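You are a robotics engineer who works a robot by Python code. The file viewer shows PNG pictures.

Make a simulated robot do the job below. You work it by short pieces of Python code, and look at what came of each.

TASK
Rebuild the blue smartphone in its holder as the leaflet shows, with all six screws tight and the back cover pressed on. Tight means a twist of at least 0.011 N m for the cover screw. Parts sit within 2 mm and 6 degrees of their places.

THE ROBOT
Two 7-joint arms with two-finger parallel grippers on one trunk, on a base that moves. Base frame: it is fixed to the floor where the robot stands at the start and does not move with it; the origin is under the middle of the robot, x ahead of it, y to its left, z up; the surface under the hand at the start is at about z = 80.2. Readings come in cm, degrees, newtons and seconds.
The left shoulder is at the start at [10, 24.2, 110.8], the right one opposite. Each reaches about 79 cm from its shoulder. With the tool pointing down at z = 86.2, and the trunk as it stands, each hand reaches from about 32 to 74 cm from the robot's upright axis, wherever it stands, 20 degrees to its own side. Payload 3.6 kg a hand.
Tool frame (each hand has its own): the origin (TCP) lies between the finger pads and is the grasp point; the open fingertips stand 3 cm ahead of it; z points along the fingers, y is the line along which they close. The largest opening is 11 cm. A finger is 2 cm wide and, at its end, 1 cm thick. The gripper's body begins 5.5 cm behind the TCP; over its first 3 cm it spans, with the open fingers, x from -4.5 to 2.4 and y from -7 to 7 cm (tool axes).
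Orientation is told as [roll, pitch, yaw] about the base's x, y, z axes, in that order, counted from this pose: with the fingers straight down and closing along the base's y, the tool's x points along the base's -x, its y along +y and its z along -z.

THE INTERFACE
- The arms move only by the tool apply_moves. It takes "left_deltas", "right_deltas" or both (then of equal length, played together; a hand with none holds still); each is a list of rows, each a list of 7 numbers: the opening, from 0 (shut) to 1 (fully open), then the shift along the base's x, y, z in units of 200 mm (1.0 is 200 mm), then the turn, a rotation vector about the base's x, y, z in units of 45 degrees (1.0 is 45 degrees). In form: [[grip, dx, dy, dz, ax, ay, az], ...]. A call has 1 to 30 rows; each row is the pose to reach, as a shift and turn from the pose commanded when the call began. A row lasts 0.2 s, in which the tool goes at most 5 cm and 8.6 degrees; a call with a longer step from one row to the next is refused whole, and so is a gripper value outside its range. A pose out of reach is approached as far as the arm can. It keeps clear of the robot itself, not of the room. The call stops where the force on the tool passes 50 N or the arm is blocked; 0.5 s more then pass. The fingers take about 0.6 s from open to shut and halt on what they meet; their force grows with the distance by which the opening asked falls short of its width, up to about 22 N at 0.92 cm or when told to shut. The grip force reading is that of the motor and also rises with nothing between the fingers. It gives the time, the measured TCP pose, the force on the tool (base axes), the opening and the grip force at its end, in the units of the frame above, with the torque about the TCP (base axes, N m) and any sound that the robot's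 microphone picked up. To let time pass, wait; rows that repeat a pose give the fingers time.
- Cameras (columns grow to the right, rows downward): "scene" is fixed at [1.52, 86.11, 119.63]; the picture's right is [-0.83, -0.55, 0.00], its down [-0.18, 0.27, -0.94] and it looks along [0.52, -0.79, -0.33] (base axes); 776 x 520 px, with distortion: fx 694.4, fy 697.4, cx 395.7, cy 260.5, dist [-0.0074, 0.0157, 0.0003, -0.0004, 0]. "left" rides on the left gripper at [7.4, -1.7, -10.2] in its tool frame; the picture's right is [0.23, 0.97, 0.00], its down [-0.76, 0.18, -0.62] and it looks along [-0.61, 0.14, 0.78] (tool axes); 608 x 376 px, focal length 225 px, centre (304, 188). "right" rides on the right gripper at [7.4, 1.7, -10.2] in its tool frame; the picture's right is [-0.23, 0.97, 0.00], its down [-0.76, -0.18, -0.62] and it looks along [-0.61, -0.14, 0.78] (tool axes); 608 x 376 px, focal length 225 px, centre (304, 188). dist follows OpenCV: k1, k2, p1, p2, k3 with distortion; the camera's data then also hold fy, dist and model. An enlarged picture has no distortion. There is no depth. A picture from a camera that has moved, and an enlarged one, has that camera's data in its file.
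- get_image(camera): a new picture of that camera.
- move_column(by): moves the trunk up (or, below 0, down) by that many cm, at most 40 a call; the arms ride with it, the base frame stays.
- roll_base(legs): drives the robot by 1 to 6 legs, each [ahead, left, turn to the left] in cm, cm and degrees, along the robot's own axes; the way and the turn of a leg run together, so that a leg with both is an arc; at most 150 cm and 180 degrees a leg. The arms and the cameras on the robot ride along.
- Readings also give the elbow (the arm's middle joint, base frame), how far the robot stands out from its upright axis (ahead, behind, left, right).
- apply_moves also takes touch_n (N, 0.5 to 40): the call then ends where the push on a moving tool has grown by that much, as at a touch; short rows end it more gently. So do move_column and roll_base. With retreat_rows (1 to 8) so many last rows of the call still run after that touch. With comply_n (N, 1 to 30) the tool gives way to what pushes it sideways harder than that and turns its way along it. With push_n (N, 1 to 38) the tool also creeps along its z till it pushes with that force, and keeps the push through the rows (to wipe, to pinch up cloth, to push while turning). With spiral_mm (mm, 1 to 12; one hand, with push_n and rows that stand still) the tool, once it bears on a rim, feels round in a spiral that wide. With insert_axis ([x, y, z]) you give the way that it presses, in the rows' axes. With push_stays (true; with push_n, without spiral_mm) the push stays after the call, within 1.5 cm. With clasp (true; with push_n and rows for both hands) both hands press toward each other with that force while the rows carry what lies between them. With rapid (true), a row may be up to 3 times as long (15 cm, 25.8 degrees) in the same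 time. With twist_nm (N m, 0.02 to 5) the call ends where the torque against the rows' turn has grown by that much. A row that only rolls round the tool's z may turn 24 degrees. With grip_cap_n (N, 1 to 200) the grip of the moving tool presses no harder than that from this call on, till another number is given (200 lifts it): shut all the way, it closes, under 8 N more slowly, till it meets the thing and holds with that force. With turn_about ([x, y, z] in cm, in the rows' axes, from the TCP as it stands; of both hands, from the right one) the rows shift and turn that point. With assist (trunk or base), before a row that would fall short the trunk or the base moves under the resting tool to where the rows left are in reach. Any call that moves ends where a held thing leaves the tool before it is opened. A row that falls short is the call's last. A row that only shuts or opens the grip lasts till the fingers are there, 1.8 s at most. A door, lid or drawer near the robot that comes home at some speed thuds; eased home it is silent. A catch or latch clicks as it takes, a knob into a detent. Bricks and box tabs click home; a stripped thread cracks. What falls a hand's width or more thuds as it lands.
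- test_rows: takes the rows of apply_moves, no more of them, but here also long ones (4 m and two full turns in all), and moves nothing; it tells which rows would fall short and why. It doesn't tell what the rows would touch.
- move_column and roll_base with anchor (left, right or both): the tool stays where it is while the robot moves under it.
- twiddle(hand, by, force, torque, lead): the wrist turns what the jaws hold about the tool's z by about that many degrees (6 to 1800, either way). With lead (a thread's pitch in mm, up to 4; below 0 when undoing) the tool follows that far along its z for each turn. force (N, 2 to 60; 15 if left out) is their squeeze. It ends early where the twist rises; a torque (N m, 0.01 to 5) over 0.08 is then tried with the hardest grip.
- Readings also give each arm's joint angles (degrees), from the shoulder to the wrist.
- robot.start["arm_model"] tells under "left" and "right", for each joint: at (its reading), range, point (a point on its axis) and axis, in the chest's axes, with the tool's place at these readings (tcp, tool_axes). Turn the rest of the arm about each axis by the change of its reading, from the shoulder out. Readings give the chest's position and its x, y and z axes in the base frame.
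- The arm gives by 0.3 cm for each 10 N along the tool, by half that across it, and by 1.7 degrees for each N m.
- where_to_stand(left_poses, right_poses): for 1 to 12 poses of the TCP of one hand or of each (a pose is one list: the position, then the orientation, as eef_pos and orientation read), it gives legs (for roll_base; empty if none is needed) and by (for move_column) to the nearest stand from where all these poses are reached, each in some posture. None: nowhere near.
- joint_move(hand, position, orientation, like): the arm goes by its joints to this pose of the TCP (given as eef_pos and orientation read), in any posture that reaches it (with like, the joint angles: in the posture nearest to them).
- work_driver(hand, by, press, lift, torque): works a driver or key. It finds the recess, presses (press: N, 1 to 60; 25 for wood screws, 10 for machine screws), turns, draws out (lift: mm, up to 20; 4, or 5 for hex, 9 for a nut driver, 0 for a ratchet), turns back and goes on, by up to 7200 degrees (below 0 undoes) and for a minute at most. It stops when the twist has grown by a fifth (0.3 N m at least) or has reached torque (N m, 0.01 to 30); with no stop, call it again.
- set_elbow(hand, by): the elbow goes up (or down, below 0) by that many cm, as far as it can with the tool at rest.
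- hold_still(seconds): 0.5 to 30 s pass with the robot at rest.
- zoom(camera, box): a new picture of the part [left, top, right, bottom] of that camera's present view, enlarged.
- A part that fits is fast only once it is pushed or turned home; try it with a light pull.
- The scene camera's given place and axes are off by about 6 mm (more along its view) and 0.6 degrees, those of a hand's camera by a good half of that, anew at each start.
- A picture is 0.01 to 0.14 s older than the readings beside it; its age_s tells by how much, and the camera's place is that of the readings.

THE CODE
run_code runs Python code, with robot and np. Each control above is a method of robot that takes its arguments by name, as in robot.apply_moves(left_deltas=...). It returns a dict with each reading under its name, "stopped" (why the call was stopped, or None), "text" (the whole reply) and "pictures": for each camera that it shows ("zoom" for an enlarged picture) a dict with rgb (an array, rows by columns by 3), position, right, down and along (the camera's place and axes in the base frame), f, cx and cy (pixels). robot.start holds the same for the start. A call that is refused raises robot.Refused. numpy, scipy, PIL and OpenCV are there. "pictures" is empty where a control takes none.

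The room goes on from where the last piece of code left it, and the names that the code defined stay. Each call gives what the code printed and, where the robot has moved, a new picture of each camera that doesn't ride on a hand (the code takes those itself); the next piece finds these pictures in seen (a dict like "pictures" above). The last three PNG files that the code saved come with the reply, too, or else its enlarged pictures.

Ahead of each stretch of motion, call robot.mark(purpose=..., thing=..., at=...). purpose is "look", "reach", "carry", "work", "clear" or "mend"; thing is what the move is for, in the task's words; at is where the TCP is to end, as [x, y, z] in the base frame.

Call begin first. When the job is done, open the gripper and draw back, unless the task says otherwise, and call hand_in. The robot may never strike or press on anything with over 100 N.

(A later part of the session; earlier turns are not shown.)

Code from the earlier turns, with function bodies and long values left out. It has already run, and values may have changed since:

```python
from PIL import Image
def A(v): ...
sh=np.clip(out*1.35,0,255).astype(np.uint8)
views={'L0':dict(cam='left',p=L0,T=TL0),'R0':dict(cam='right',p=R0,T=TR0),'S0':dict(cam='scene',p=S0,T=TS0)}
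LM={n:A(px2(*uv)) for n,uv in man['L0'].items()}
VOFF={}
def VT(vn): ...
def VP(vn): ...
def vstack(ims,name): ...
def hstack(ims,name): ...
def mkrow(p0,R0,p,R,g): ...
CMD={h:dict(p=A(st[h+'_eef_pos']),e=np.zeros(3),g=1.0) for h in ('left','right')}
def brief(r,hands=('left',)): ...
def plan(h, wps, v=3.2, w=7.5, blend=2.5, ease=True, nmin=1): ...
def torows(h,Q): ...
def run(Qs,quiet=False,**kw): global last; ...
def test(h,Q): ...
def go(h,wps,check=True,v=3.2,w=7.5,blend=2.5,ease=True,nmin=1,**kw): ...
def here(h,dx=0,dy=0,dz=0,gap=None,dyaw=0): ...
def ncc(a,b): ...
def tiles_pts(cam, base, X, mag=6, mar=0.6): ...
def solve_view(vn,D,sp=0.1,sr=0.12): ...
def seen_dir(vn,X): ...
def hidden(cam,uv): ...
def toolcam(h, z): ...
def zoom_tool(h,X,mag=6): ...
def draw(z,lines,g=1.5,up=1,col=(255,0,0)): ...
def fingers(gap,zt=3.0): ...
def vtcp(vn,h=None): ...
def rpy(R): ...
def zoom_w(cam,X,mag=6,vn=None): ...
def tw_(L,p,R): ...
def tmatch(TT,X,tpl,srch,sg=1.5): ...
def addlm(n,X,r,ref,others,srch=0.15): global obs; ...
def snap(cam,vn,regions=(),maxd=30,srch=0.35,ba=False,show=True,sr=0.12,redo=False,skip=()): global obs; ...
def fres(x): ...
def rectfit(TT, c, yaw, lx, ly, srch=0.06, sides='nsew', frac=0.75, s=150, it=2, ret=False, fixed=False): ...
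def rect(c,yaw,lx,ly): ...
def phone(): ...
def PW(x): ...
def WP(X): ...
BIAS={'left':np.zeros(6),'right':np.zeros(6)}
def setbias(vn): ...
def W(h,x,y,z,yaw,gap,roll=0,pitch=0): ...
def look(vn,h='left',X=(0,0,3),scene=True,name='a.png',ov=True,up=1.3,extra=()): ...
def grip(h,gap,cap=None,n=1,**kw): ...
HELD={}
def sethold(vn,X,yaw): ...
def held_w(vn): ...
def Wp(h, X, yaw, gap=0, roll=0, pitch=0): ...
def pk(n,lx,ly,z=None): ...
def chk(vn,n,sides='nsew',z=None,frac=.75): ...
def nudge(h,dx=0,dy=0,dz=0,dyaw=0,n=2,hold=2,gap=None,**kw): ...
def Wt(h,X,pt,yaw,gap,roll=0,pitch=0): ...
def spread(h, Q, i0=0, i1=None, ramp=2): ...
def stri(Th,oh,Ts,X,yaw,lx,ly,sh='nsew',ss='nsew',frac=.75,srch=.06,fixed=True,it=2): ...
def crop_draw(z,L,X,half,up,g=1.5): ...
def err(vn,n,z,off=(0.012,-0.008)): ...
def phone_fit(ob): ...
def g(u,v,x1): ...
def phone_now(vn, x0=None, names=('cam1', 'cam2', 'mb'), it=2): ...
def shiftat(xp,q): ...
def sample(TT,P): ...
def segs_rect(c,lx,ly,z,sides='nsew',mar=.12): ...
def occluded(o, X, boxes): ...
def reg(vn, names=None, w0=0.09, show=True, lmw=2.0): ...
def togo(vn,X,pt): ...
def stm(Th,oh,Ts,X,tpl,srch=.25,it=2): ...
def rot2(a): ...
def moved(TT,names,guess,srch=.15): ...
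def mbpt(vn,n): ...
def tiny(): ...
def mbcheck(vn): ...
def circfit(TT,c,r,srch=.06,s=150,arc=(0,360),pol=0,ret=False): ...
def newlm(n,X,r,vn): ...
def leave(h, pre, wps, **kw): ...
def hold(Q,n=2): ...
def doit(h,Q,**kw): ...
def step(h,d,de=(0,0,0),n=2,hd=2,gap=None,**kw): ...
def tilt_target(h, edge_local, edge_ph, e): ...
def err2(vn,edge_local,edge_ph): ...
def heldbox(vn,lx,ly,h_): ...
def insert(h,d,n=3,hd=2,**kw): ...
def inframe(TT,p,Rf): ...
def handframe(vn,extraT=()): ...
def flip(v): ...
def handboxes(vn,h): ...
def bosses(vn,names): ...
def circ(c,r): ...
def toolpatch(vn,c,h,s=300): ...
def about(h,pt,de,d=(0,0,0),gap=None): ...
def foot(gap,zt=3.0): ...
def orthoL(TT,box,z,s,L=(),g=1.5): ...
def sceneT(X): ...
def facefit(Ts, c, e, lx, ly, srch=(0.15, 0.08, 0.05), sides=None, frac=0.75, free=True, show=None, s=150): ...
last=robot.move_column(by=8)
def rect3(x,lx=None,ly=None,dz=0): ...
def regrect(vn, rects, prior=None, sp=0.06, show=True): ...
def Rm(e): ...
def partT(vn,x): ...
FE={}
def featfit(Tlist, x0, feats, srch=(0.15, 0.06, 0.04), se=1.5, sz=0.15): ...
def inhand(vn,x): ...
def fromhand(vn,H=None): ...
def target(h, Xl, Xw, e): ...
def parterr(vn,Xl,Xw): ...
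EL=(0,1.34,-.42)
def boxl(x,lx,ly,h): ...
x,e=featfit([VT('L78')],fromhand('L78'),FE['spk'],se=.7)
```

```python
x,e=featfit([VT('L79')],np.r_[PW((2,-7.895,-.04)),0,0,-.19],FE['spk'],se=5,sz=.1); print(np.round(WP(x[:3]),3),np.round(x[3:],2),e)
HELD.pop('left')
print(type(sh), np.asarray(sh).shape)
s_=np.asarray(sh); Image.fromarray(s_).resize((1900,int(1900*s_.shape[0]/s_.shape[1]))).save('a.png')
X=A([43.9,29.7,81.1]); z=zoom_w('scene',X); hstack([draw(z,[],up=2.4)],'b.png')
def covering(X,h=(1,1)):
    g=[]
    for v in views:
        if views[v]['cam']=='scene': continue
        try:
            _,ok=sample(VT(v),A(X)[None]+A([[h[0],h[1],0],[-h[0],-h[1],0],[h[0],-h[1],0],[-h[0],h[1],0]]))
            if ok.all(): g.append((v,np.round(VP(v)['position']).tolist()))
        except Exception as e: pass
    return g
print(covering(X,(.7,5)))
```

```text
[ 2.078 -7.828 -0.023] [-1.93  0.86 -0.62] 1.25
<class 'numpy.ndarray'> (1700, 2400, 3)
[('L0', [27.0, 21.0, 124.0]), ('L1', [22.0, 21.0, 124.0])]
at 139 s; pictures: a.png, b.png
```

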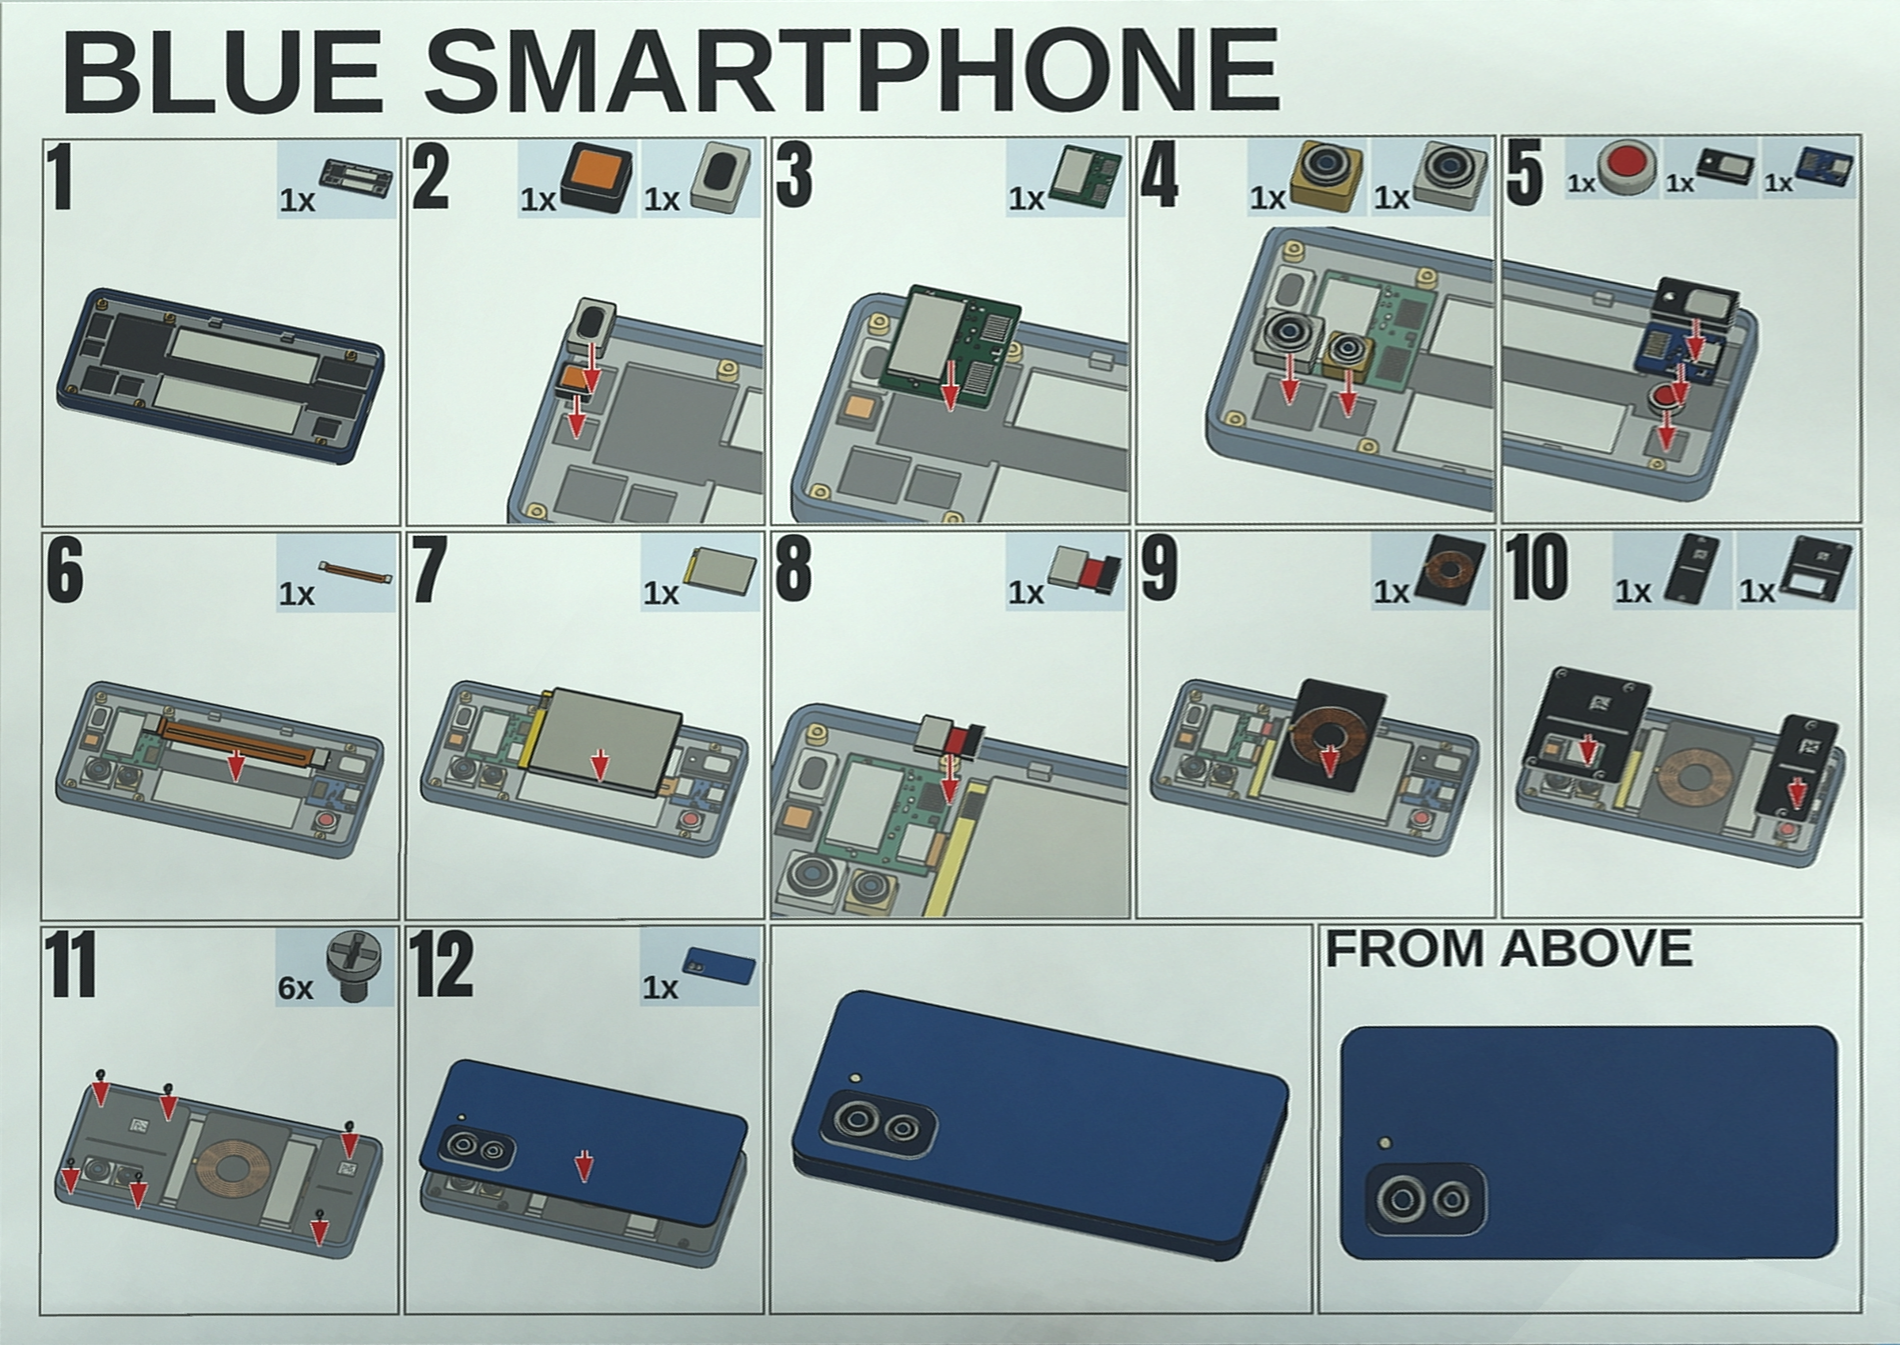

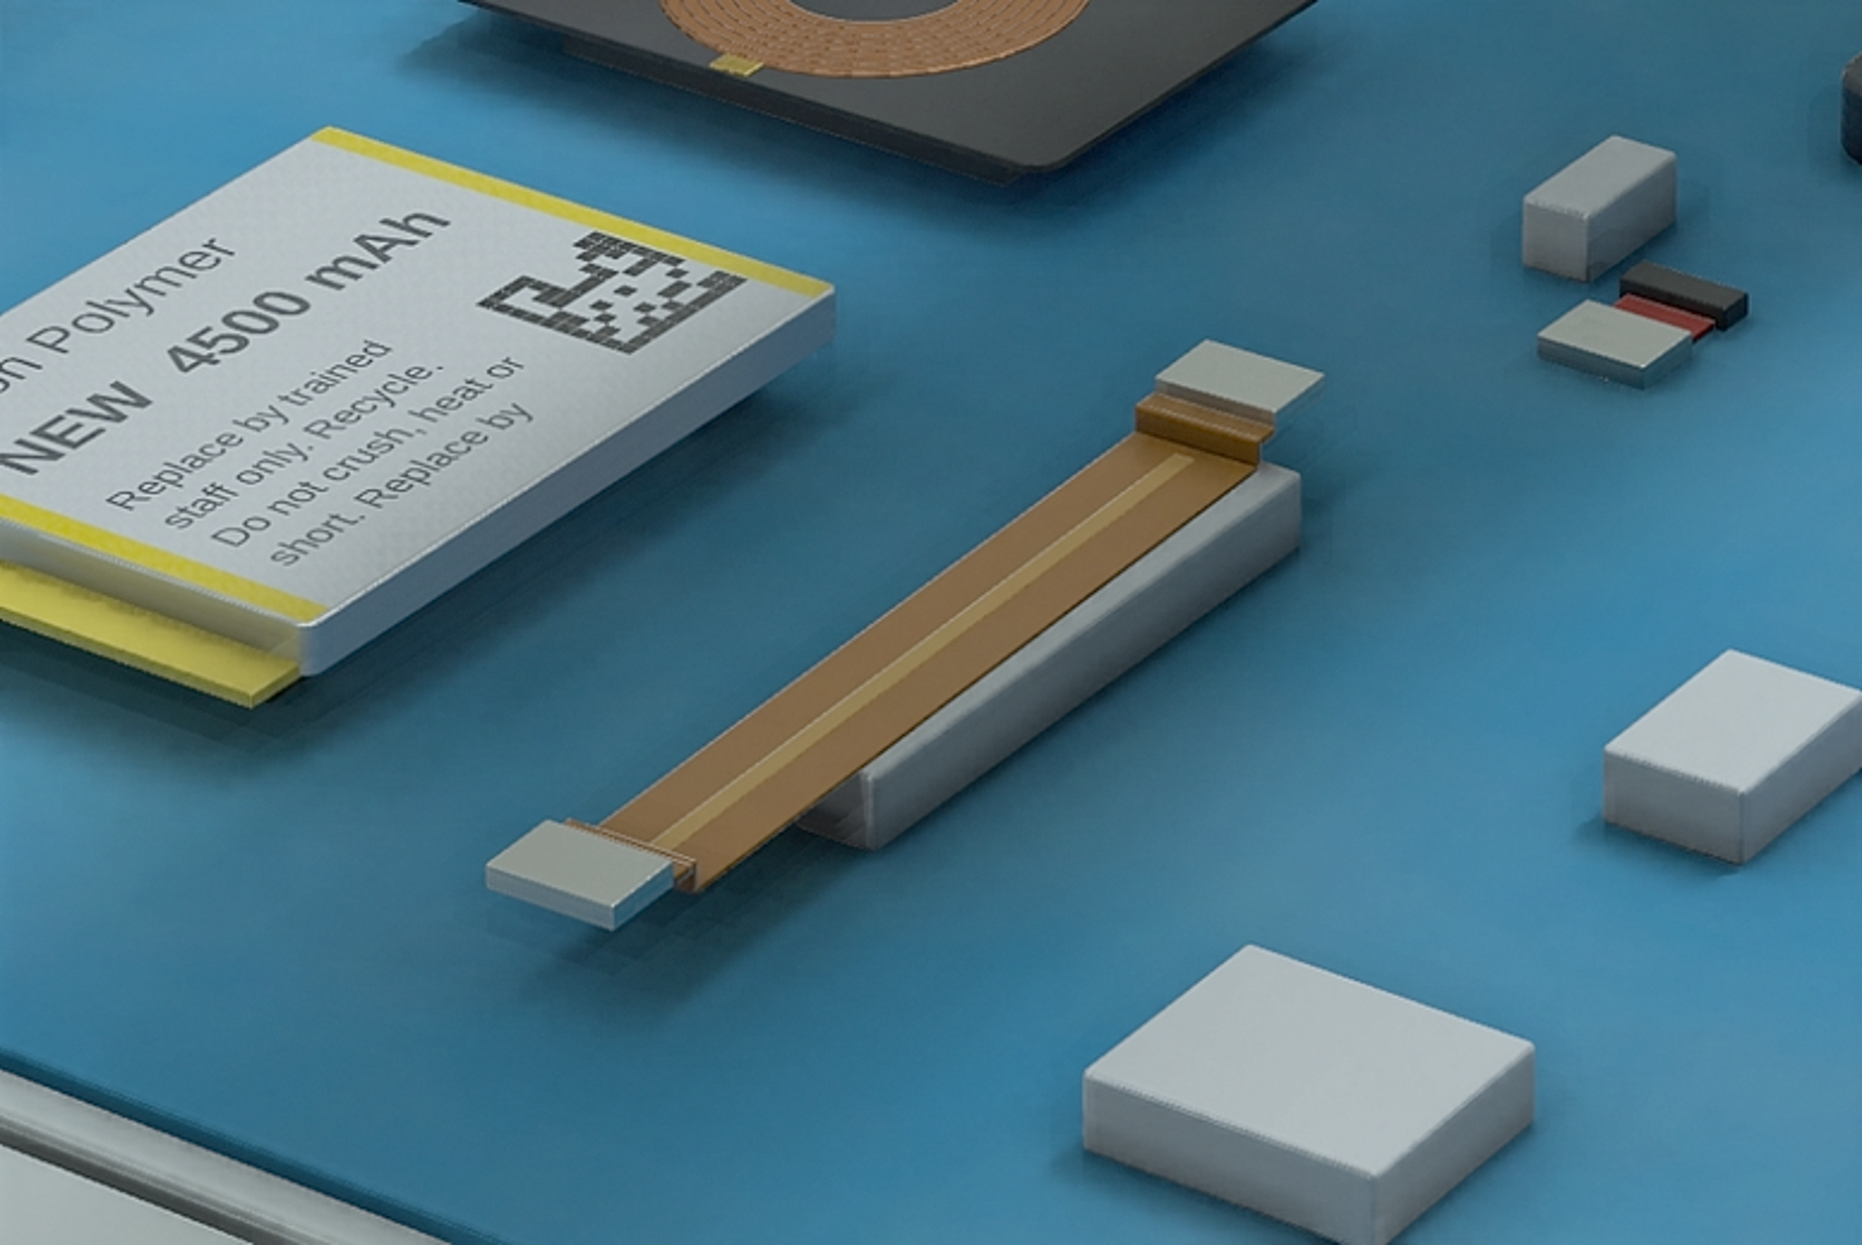

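```python
Tsf=sceneT(A([43.9,29.7,81.1]))
bx=(42.5,45.3,24,35.4)
vstack([orthoL(VT('L0'),bx,81.3,160),orthoL(Tsf,bx,81.3,160),orthoL(Tsf,bx,81.0,160)],'a.png')
s_=np.asarray(sh); k=2400/1900
hstack([Image.fromarray(s_[int(660*k):int(870*k),int(40*k):int(400*k)]).resize((1080,630),Image.BICUBIC),Image.fromarray(s_[int(535*k):int(615*k),int(290*k):int(400*k)]).resize((866,630),Image.BICUBIC)],'b.png')
hstack([Image.fromarray(s_[int(700*k):int(915*k),int(800*k):int(1100*k)]).resize((900,645),Image.BICUBIC),Image.fromarray(s_[int(660*k):int(875*k),int(1145*k):int(1490*k)]).resize((1035,645),Image.BICUBIC)],'c.png')
```

```text
at 139 s; pictures: a.png, b.png, c.png
```

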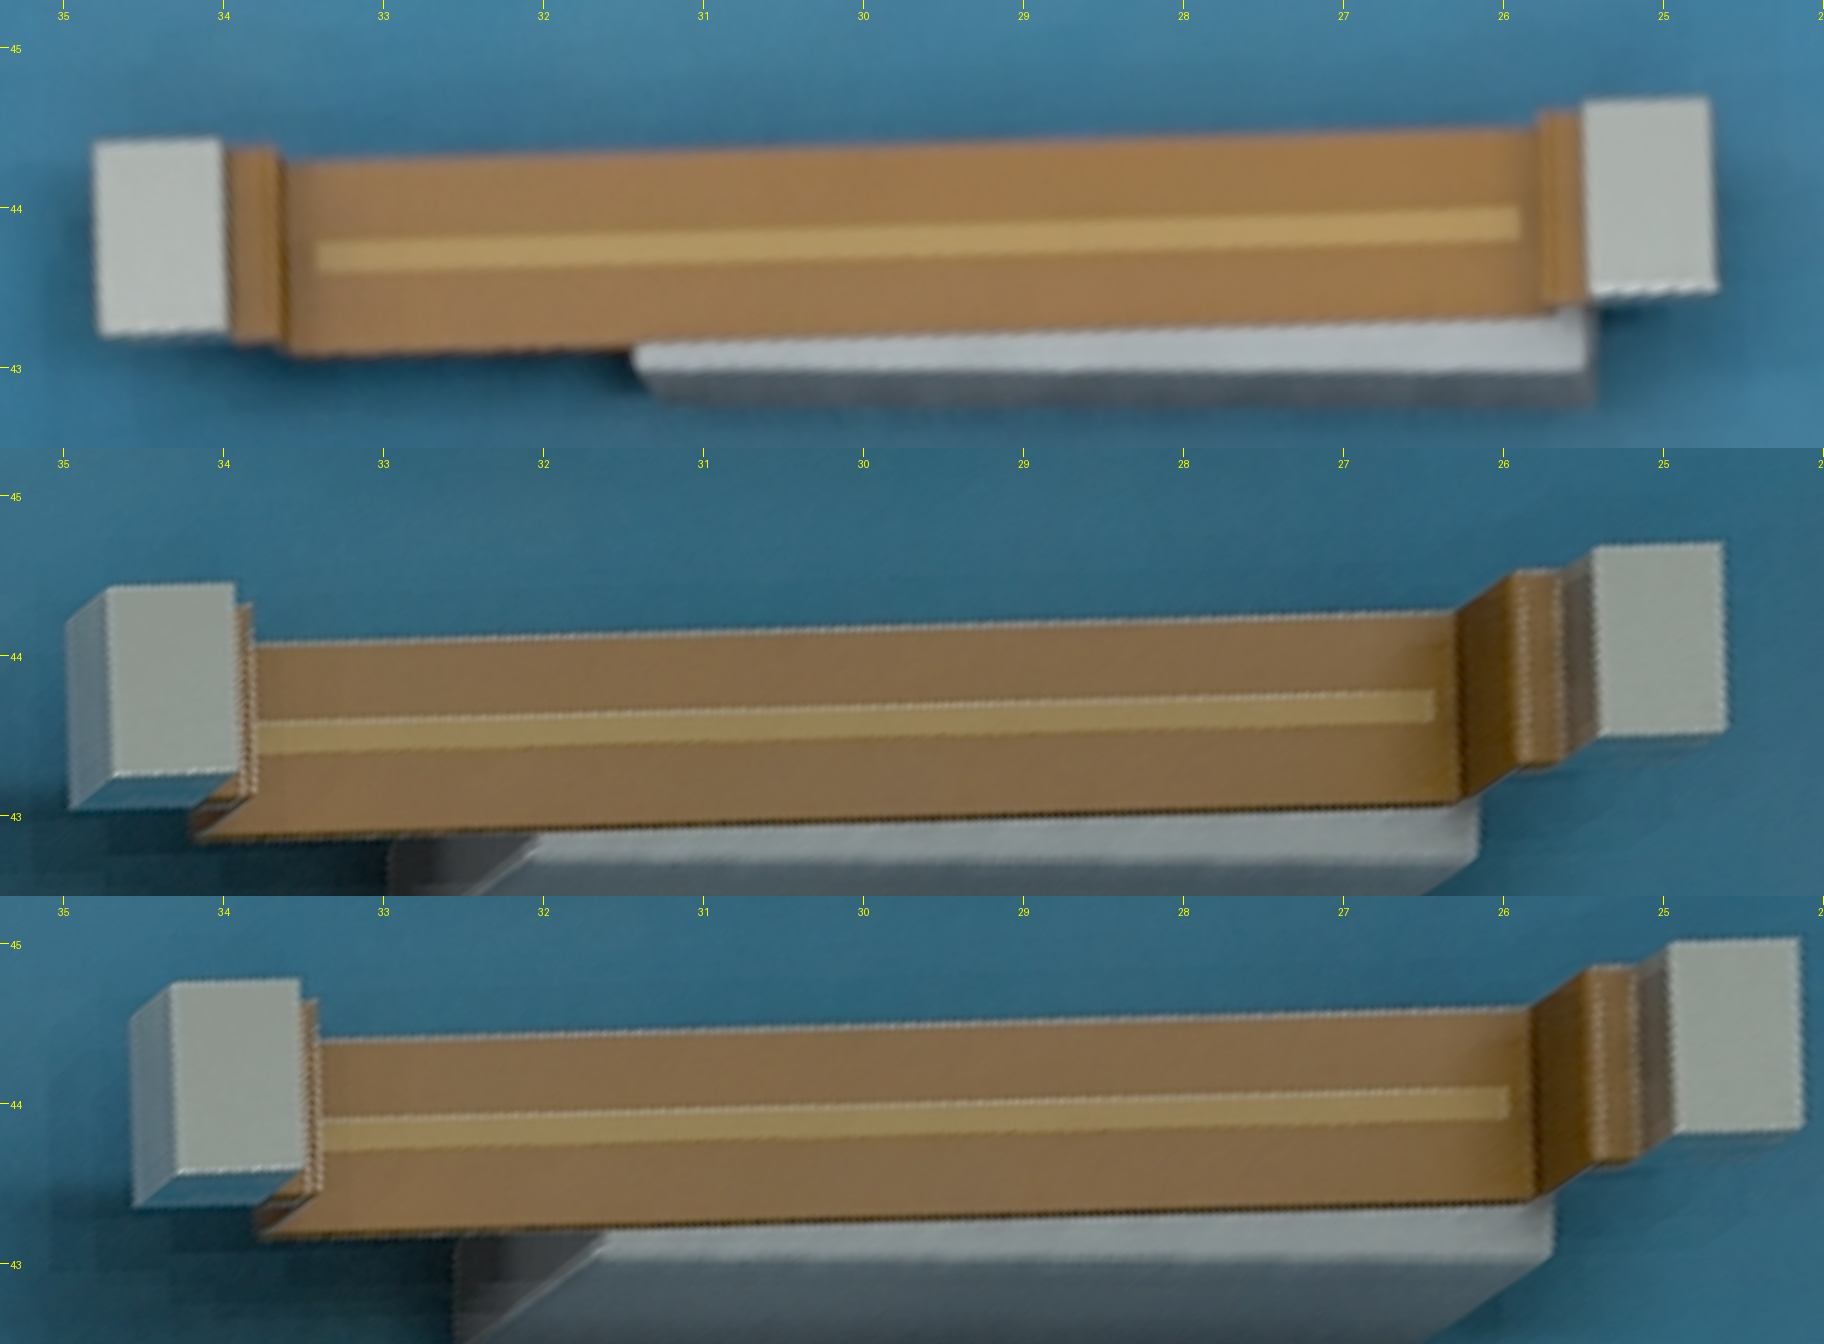

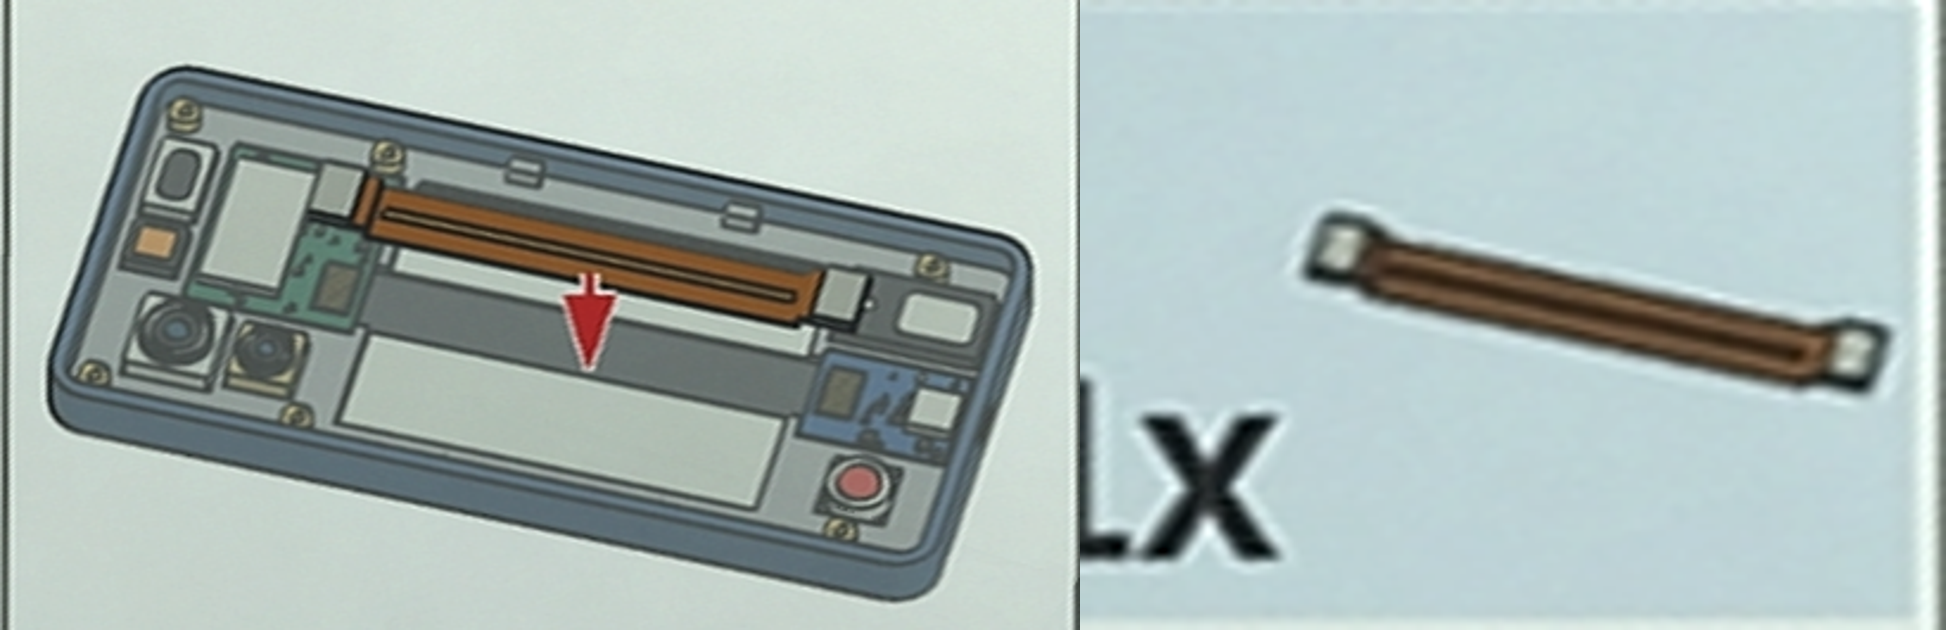

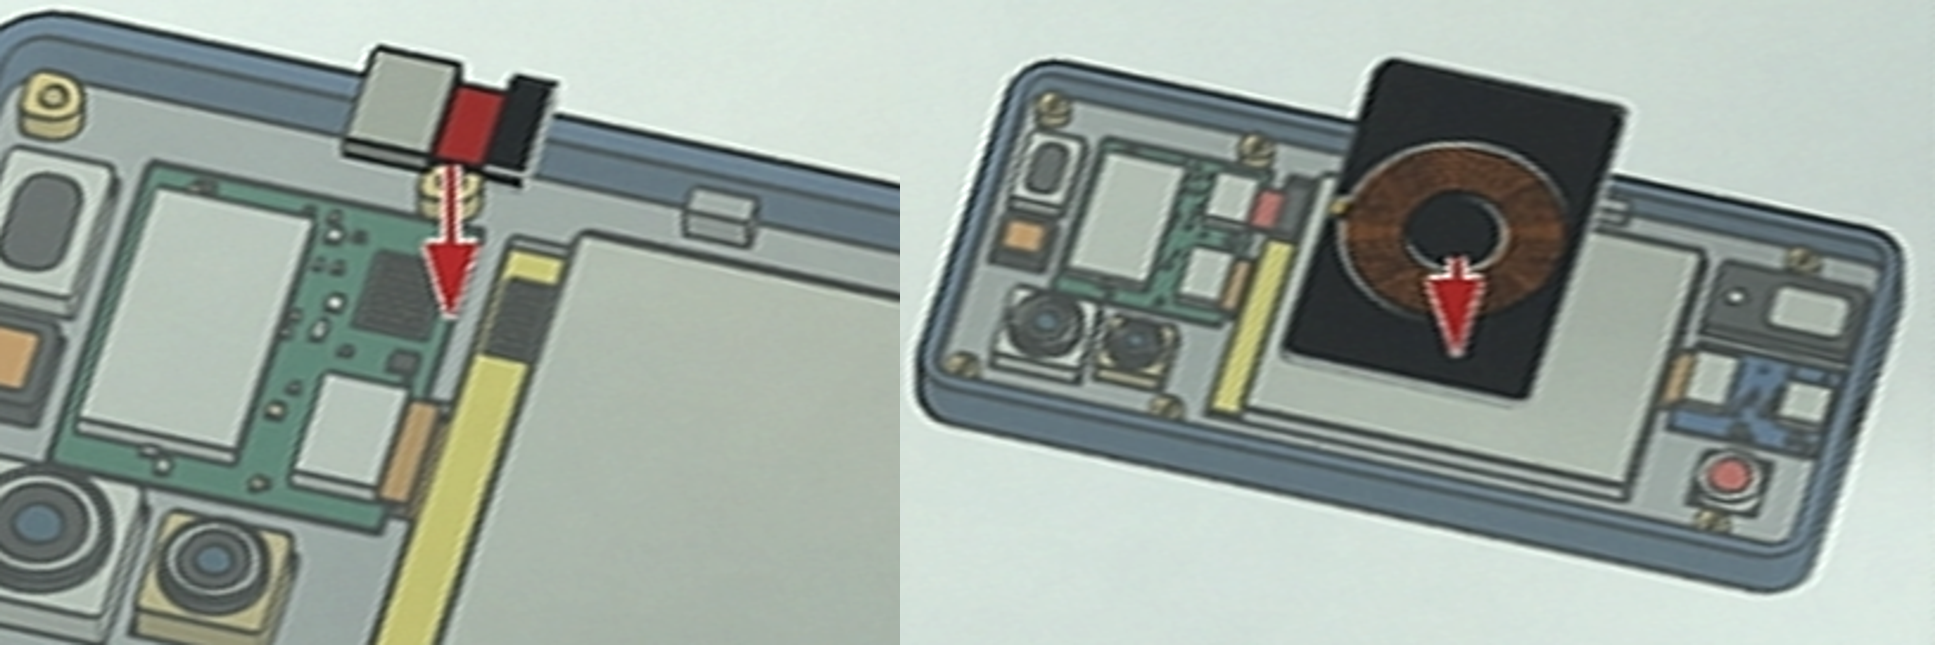

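```python
c1=facefit([VT('L0'),VT('L1'),Tsf],A([43.8,34.39,81.27]),A([0,0,1.6]),1.2,.8,srch=(.09,.05),show='a.png')
c2=facefit([VT('L0'),VT('L1'),Tsf],A([44.08,25.09,81.27]),A([0,0,1.6]),1.2,.8,srch=(.09,.05))
print(np.linalg.norm(c1[:3]-c2[:3]),np.degrees(np.arctan2(-(c1-c2)[0],(c1-c2)[1])))
for v in ('L69','L79','L73'):
    try:
        x,e=rectfit(VT(v),PW((0.03,-7.0,-.33)),0,1.08,.68,srch=.12); print(v,np.round(WP([x[0],x[1],82.08]),3),np.round(x[2:],3),e)
    except Exception as ex: print(ex)
print(WP(LM['mbA']),WP(LM['mbB']), covering(PW((0,2.3,-.3)),(2,1)))
hstack([orthoL(VT('L69'),(33.4,41.6,-1.5,15.5),82.08,100)],'b.png')
```

```text
fit [43.811 34.391 81.322  0.246  0.615  1.918  1.216  0.803] rms 0.4
fit [44.086 25.098 81.271 -1.21  -0.083  1.79   1.222  0.798] rms 0.81
9.297477843568776 1.699214891325642
L69 [ 0.13  -6.976 -0.326] [-0.344  1.04   0.634] 0.00078727427485209
L79 [ 0.025 -7.011 -0.326] [-0.054  1.054  0.7  ] 0.0005664153385962489
L73 [ 0.054 -7.035 -0.326] [-0.11   1.058  0.622] 0.000409289170906213
[ 1.86672539  2.25622829 -0.33      ] [ 0.00770261  2.24711765 -0.33      ] [('L0', [27.0, 21.0, 124.0]), ('L1', [22.0, 21.0, 124.0]), ('L5', [39.0, 6.0, 96.0]), ('L6', [39.0, 6.0, 96.0]), ('L7', [39.0, 6.0, 96.0]), ('L8', [39.0, 6.0, 96.0]), ('L9', [39.0, 6.0, 96.0]), ('L14', [41.0, 4.0, 96.0]), ('L15', [41.0, 4.0, 95.0]), ('L16', [41.0, 4.0, 95.0]), ('L17', [41.0, 4.0, 95.0]), ('L18', [41.0, 4.0, 95.0]), ('L20', [39.0, 3.0, 96.0]), ('L21', [39.0, 3.0, 96.0]), ('L22', [39.0, 3.0, 96.0]), ('L23', [39.0, 2.0, 96.0]), ('L24', [39.0, 3.0, 96.0]), ('L28', [40.0, 4.0, 97.0]), ('L29', [40.0, 4.0, 96.0]), ('L30', [40.0, 4.0, 96.0]), ('L31', [40.0, 4.0, 96.0]), ('L32', [40.0, 4.0, 96.0]), ('L33', [23.0, 19.0, 95.0]), ('L34', [23.0, 19.0, 94.0]), ('L35', [23.0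, 19.0, 94.0]), ('L36', [27.0, 9.0, 96.0]), ('L37', [28.0, 10.0, 96.0]), ('L38', [27.0, 10.0, 96.0]), ('L39', [28.0, 9.0, 96.0]), ('L40', [28.0, 9.0, 96.0]), ('L44', [39.0, 3.0, 96.0]), ('L45', [39.0, 3.0, 96.0]), ('L46', [40.0, 3.0, 95.0]), ('L47', [40.0, 3.0, 96.0]), ('L60', [32.0, -6.0, 97.0]), ('L61', [32.0, -6.0, 96.0]), ('L62', [32.0, -6.0, 96.0]), ('L63', [32.0, -6.0, 96.0]), ('L64', [32.0, -6.0, 96.0]), ('L65', [32.0, -6.0, 96.0]), ('L66', [32.0, -6.0, 96.0]), ('L67', [32.0, -5.0, 96.0]), ('L68', [31.0, -5.0, 96.0]), ('L69', [32.0, -5.0, 104.0]), ('L75', [32.0, 1.0, 97.0])]
at 139 s; pictures: a.png, b.png
```

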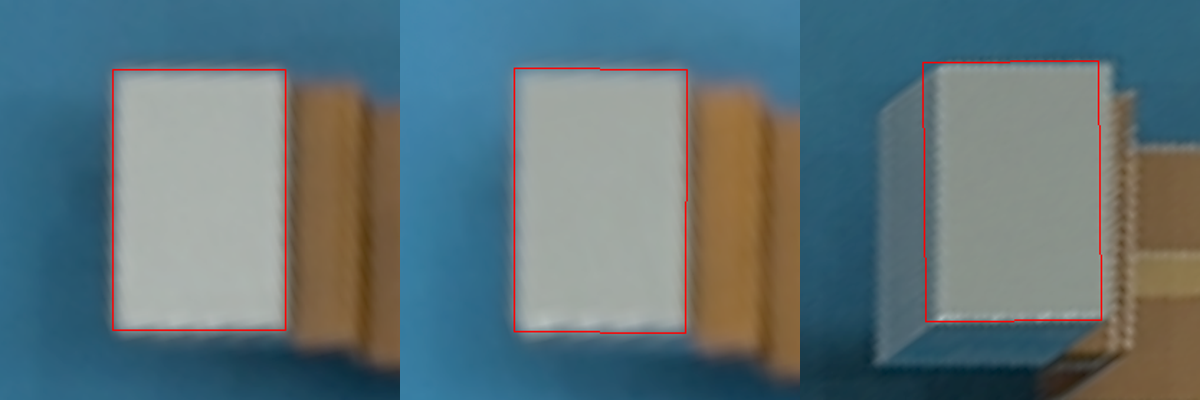

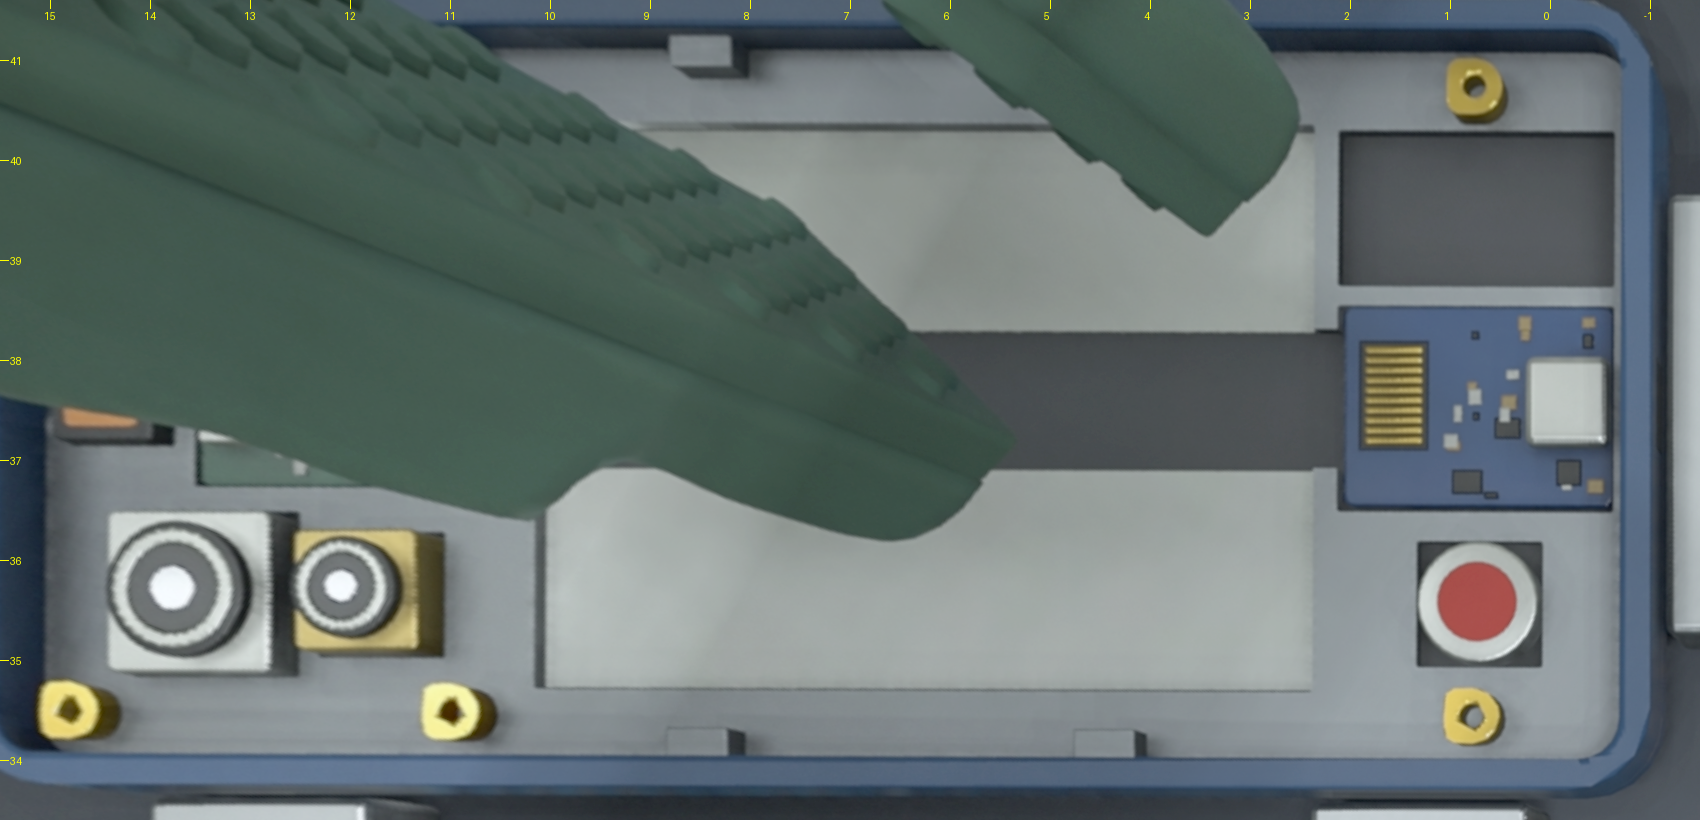

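```python
FX=A([43.948,29.745,81.275,0,0,1.70]); FE['flex']=[('r',A([0,4.65]),1.21,.8,'nsew',.7),('r',A([0,-4.65]),1.21,.8,'nsew',.7)]
def loc(x,Xl): return x[:3]+Rm(x[3:6])@A(Xl)
ptF=A([-1.0,0,2.85]); BIAS['left']=A([0.1,-0.05,-0.03,0,0,0.1])
pre=Wt('left',loc(FX,(0,4.65,0)),ptF+[0,0,1.2],91.7,2.0)
mid=pre.copy(); mid[:3]+=[-.3,-2,2.6]
up=here('left',.3,2.5,3.0,gap=2.0)
Q=leave('left',[(0,0,.25),(0,.05,.9)],[up,mid,pre]); Q=spread('left',Q,2,len(Q)-2); Q=hold(Q,2)
print(len(Q),np.round(Q[:,:6],1)[::2])
robot.mark(purpose='reach',thing='flex cable',at=(pre[:3]-[0,0,1.2]).tolist())
doit('left',Q,grip_cap_n=200)
snap('left','L80',[((42.5,45.5,24,36),81.1)])
def flexl(x): return [rect3(np.r_[loc(x,(0,s*4.65,0)),x[3:6],1.2,.8]) for s in (1,-1)]+[rect3(np.r_[loc(x,(0,0,-.32)),x[3:6],1.2,7.9])]
look('L80',X=(0,0,4),extra=flexl(FX))
z=zoom_w('scene',PW((1,-7.5,0))); hstack([crop_draw(z,[],PW((0,-7.5,-.2)),(200,110),3)],'b.png')
```

```text
21 [[ 39.4   1.3  85.7 -10.    3.   -0.6]
 [ 39.5   2.3  87.1  -9.6   2.9   2.7]
 [ 40.1   6.7  88.4  -8.2   2.5  15.9]
 [ 40.7  10.8  88.3  -6.8   2.   29.1]
 [ 41.3  15.   88.2  -5.4   1.6  42.3]
 [ 41.9  19.1  88.1  -3.9   1.2  55.5]
 [ 42.5  23.3  88.   -2.5   0.8  68.7]
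 [ 43.1  27.4  88.   -1.1   0.3  81.9]
 [ 43.7  31.7  87.2   0.    0.   91.8]
 [ 43.9  33.3  85.3   0.    0.   91.8]
 [ 43.9  33.3  85.3   0.    0.   91.8]]
t 142.8 stop=None | left p[43.9, 33.4, 85.24] o[-0.2, 0.3, 91.8] F[-0.1, 0.6, 0.7] gap 2.05 gf 0.0 left joints allow a turn about the tool's z of: [100.0, -250.0]
L80 {'batN': 0.07, 'batQ': 0.05} tcp [43.881 33.457 85.29 ] [-2.400e-01  8.000e-02  9.161e+01] minus cmd [-0.058  0.114 -0.005]
at 143 s; pictures: scene, a.png, b.png
```

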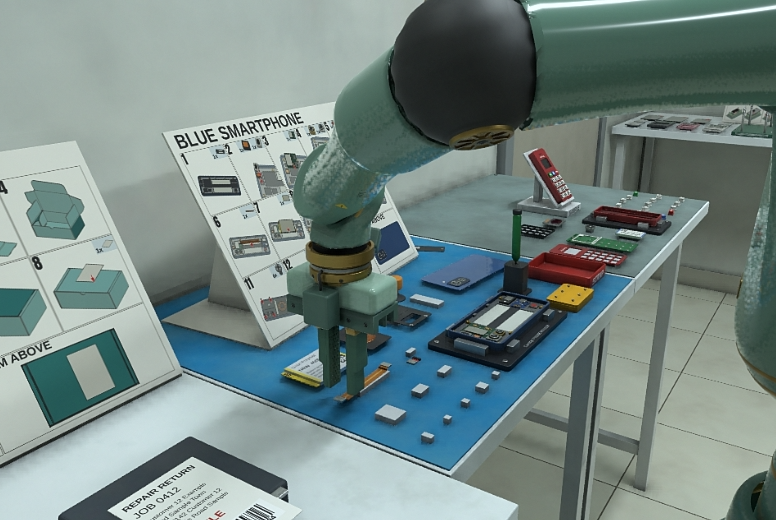

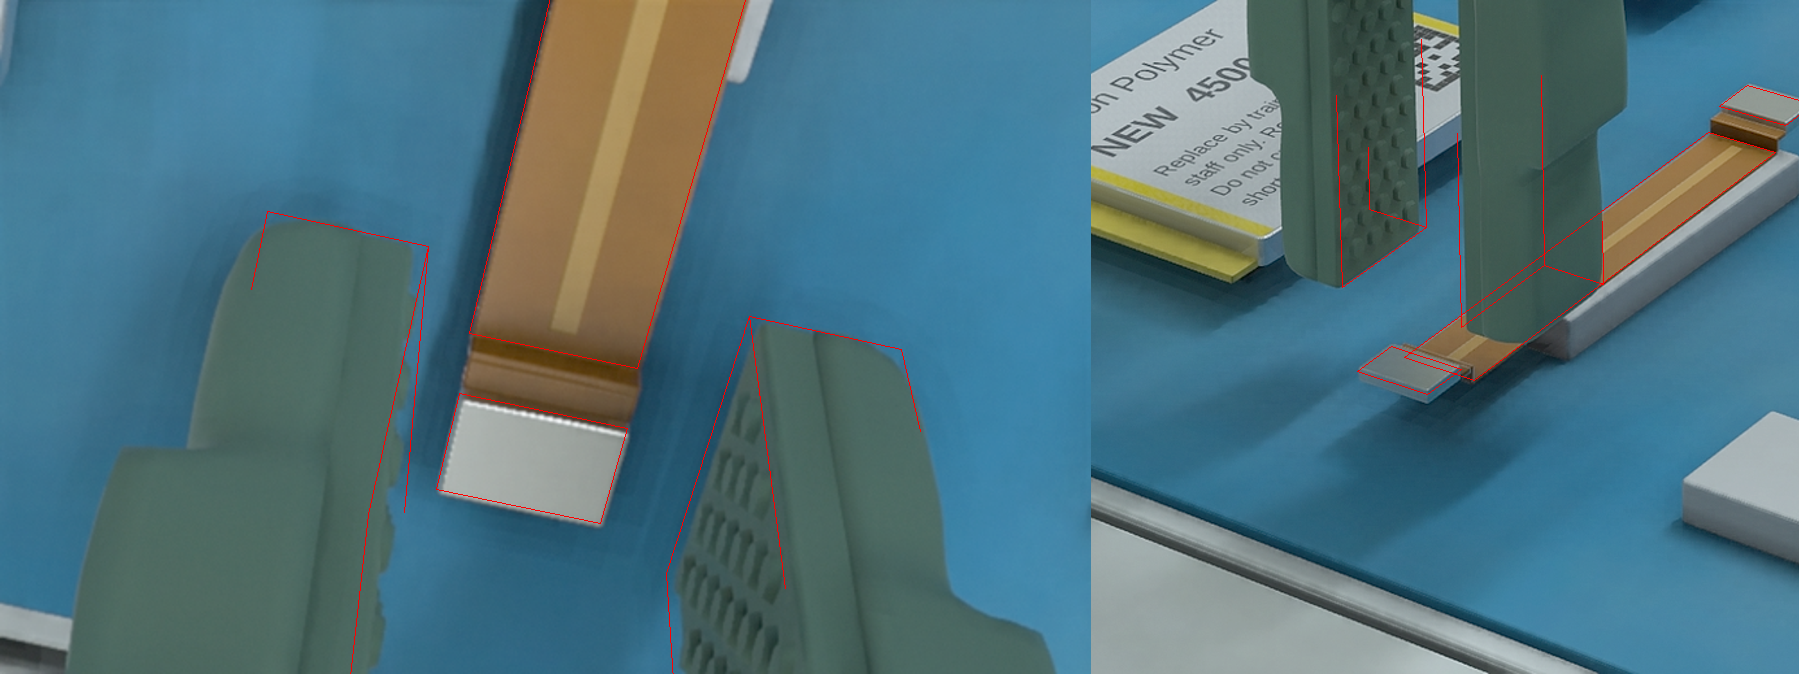

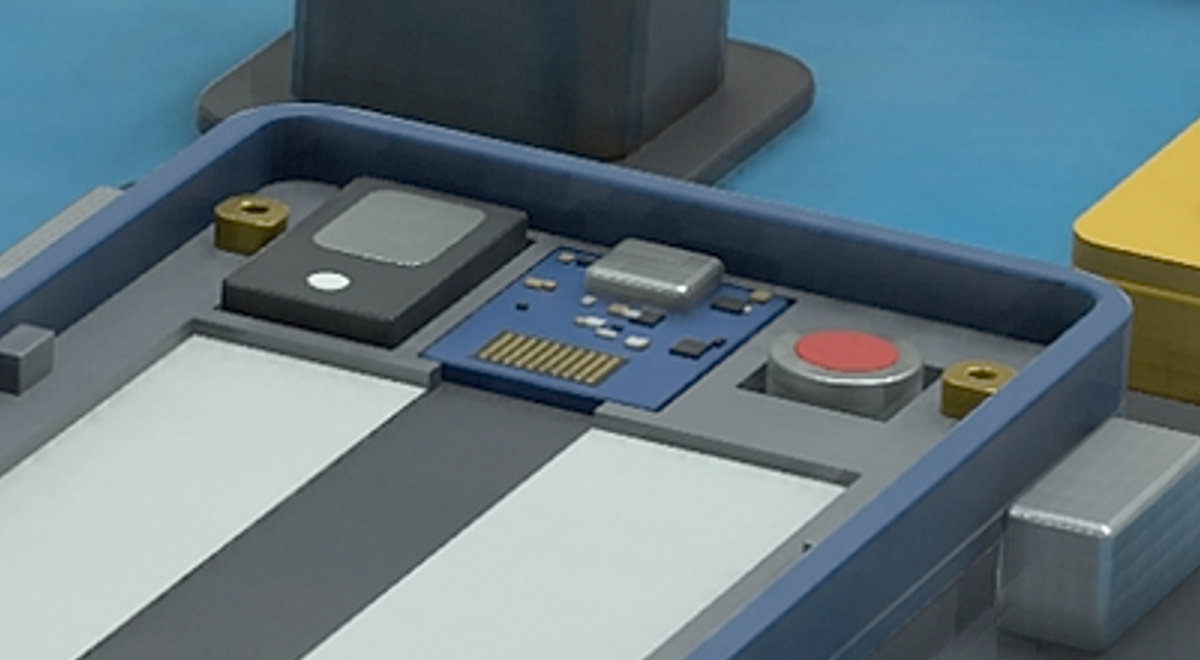

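```python
FX,e=featfit([VT('L0'),VT('L1'),Tsf,VT('L80')],FX,[FE['flex'][1],('r',A([0,4.65]),1.21,.8,'nse',.7)],srch=(.05,.04),se=.3); print(np.round(FX,3),e)
def FXr(x): return [(np.r_[loc(x,(0,s*4.65,0)),x[3:6],1.205,.8],'nsew') for s in (1,-1)]
regrect('L80',FXr(FX),sp=.1)
for s in (1,-1): print(rectfit(partT('L80',FX),(0,s*4.65,0),0,1.2,.8,srch=.05))
print(rectfit(partT('L80',FX),(0,0,-.32),0,1.2,7.5,srch=.05,sides='ns'),rectfit(partT('L80',FX),(0,0,-.32),0,.2,7.5,srch=.05))
d=togo('L80',loc(FX,(0,4.65,0)),ptF)
p,R=vtcp('L80'); de=A([0,0,FX[5]+90])-rpy(R); print(de)
step('left',d+[0,0,.04],de=(0,0,de[2]),n=3,hd=3,gap=1.7)
snap('left','L81',[((42.5,45.5,24,36),81.1)]); regrect('L81',FXr(FX),prior=VOFF['L80'])
togo('L81',loc(FX,(0,4.65,0)),ptF)
look('L81',X=(0,0,3),extra=flexl(FX))
```

```text
[ 4.3937e+01  2.9737e+01  8.1319e+01  1.5500e-01 -2.0000e-03  1.5980e+00] 1.43
L80 tcp [43.878 33.48  85.242] [-2.600e-01  8.000e-02  9.165e+01] minus cmd [-0.061  0.137 -0.053]
(array([0.00650759, 4.6511062 , 0.08963502, 1.21745628, 0.79718214]), np.float64(0.0012985631602709935))
(array([-0.01190382, -4.65534748,  0.38980611,  1.16275246,  0.79976304]), np.float64(0.00047585987875170543))
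(array([ 8.08688617e-03, -2.20502092e-06, -5.03040804e-03,  1.20106509e+00,
        7.50000000e+00]), np.float64(0.0009909923452957603)) (array([-6.32403623e-03, -7.31566222e-03, -2.92463028e-02,  1.83806924e-01,
        7.53328022e+00]), np.float64(0.0006974467486176583))
in tool [-0.912  0.063  3.909] to go [-0.055 -0.091 -1.059]
[ 0.25904403 -0.07871412 -0.05575546]
t 144.1 stop=None | left p[43.85, 33.26, 84.26] o[-0.1, 0.3, 91.8] F[-0.4, 0.6, -0.3] gap 1.8 gf 0.0 left joints allow a turn about the tool's z of: [110.0, -250.0]
L81 {'batN': 0.03, 'batQ': 0.02} tcp [43.848 33.24  84.344] [-0.23  0.2  91.59] minus cmd [-0.037 -0.012  0.067]
L81 tcp [43.84  33.233 84.358] [-0.21  0.18 91.68] minus cmd [-0.045 -0.019  0.081]
in tool [-1.162  0.01   3.022] to go [-0.014  0.162 -0.173]
at 144 s; pictures: scene, a.png
```

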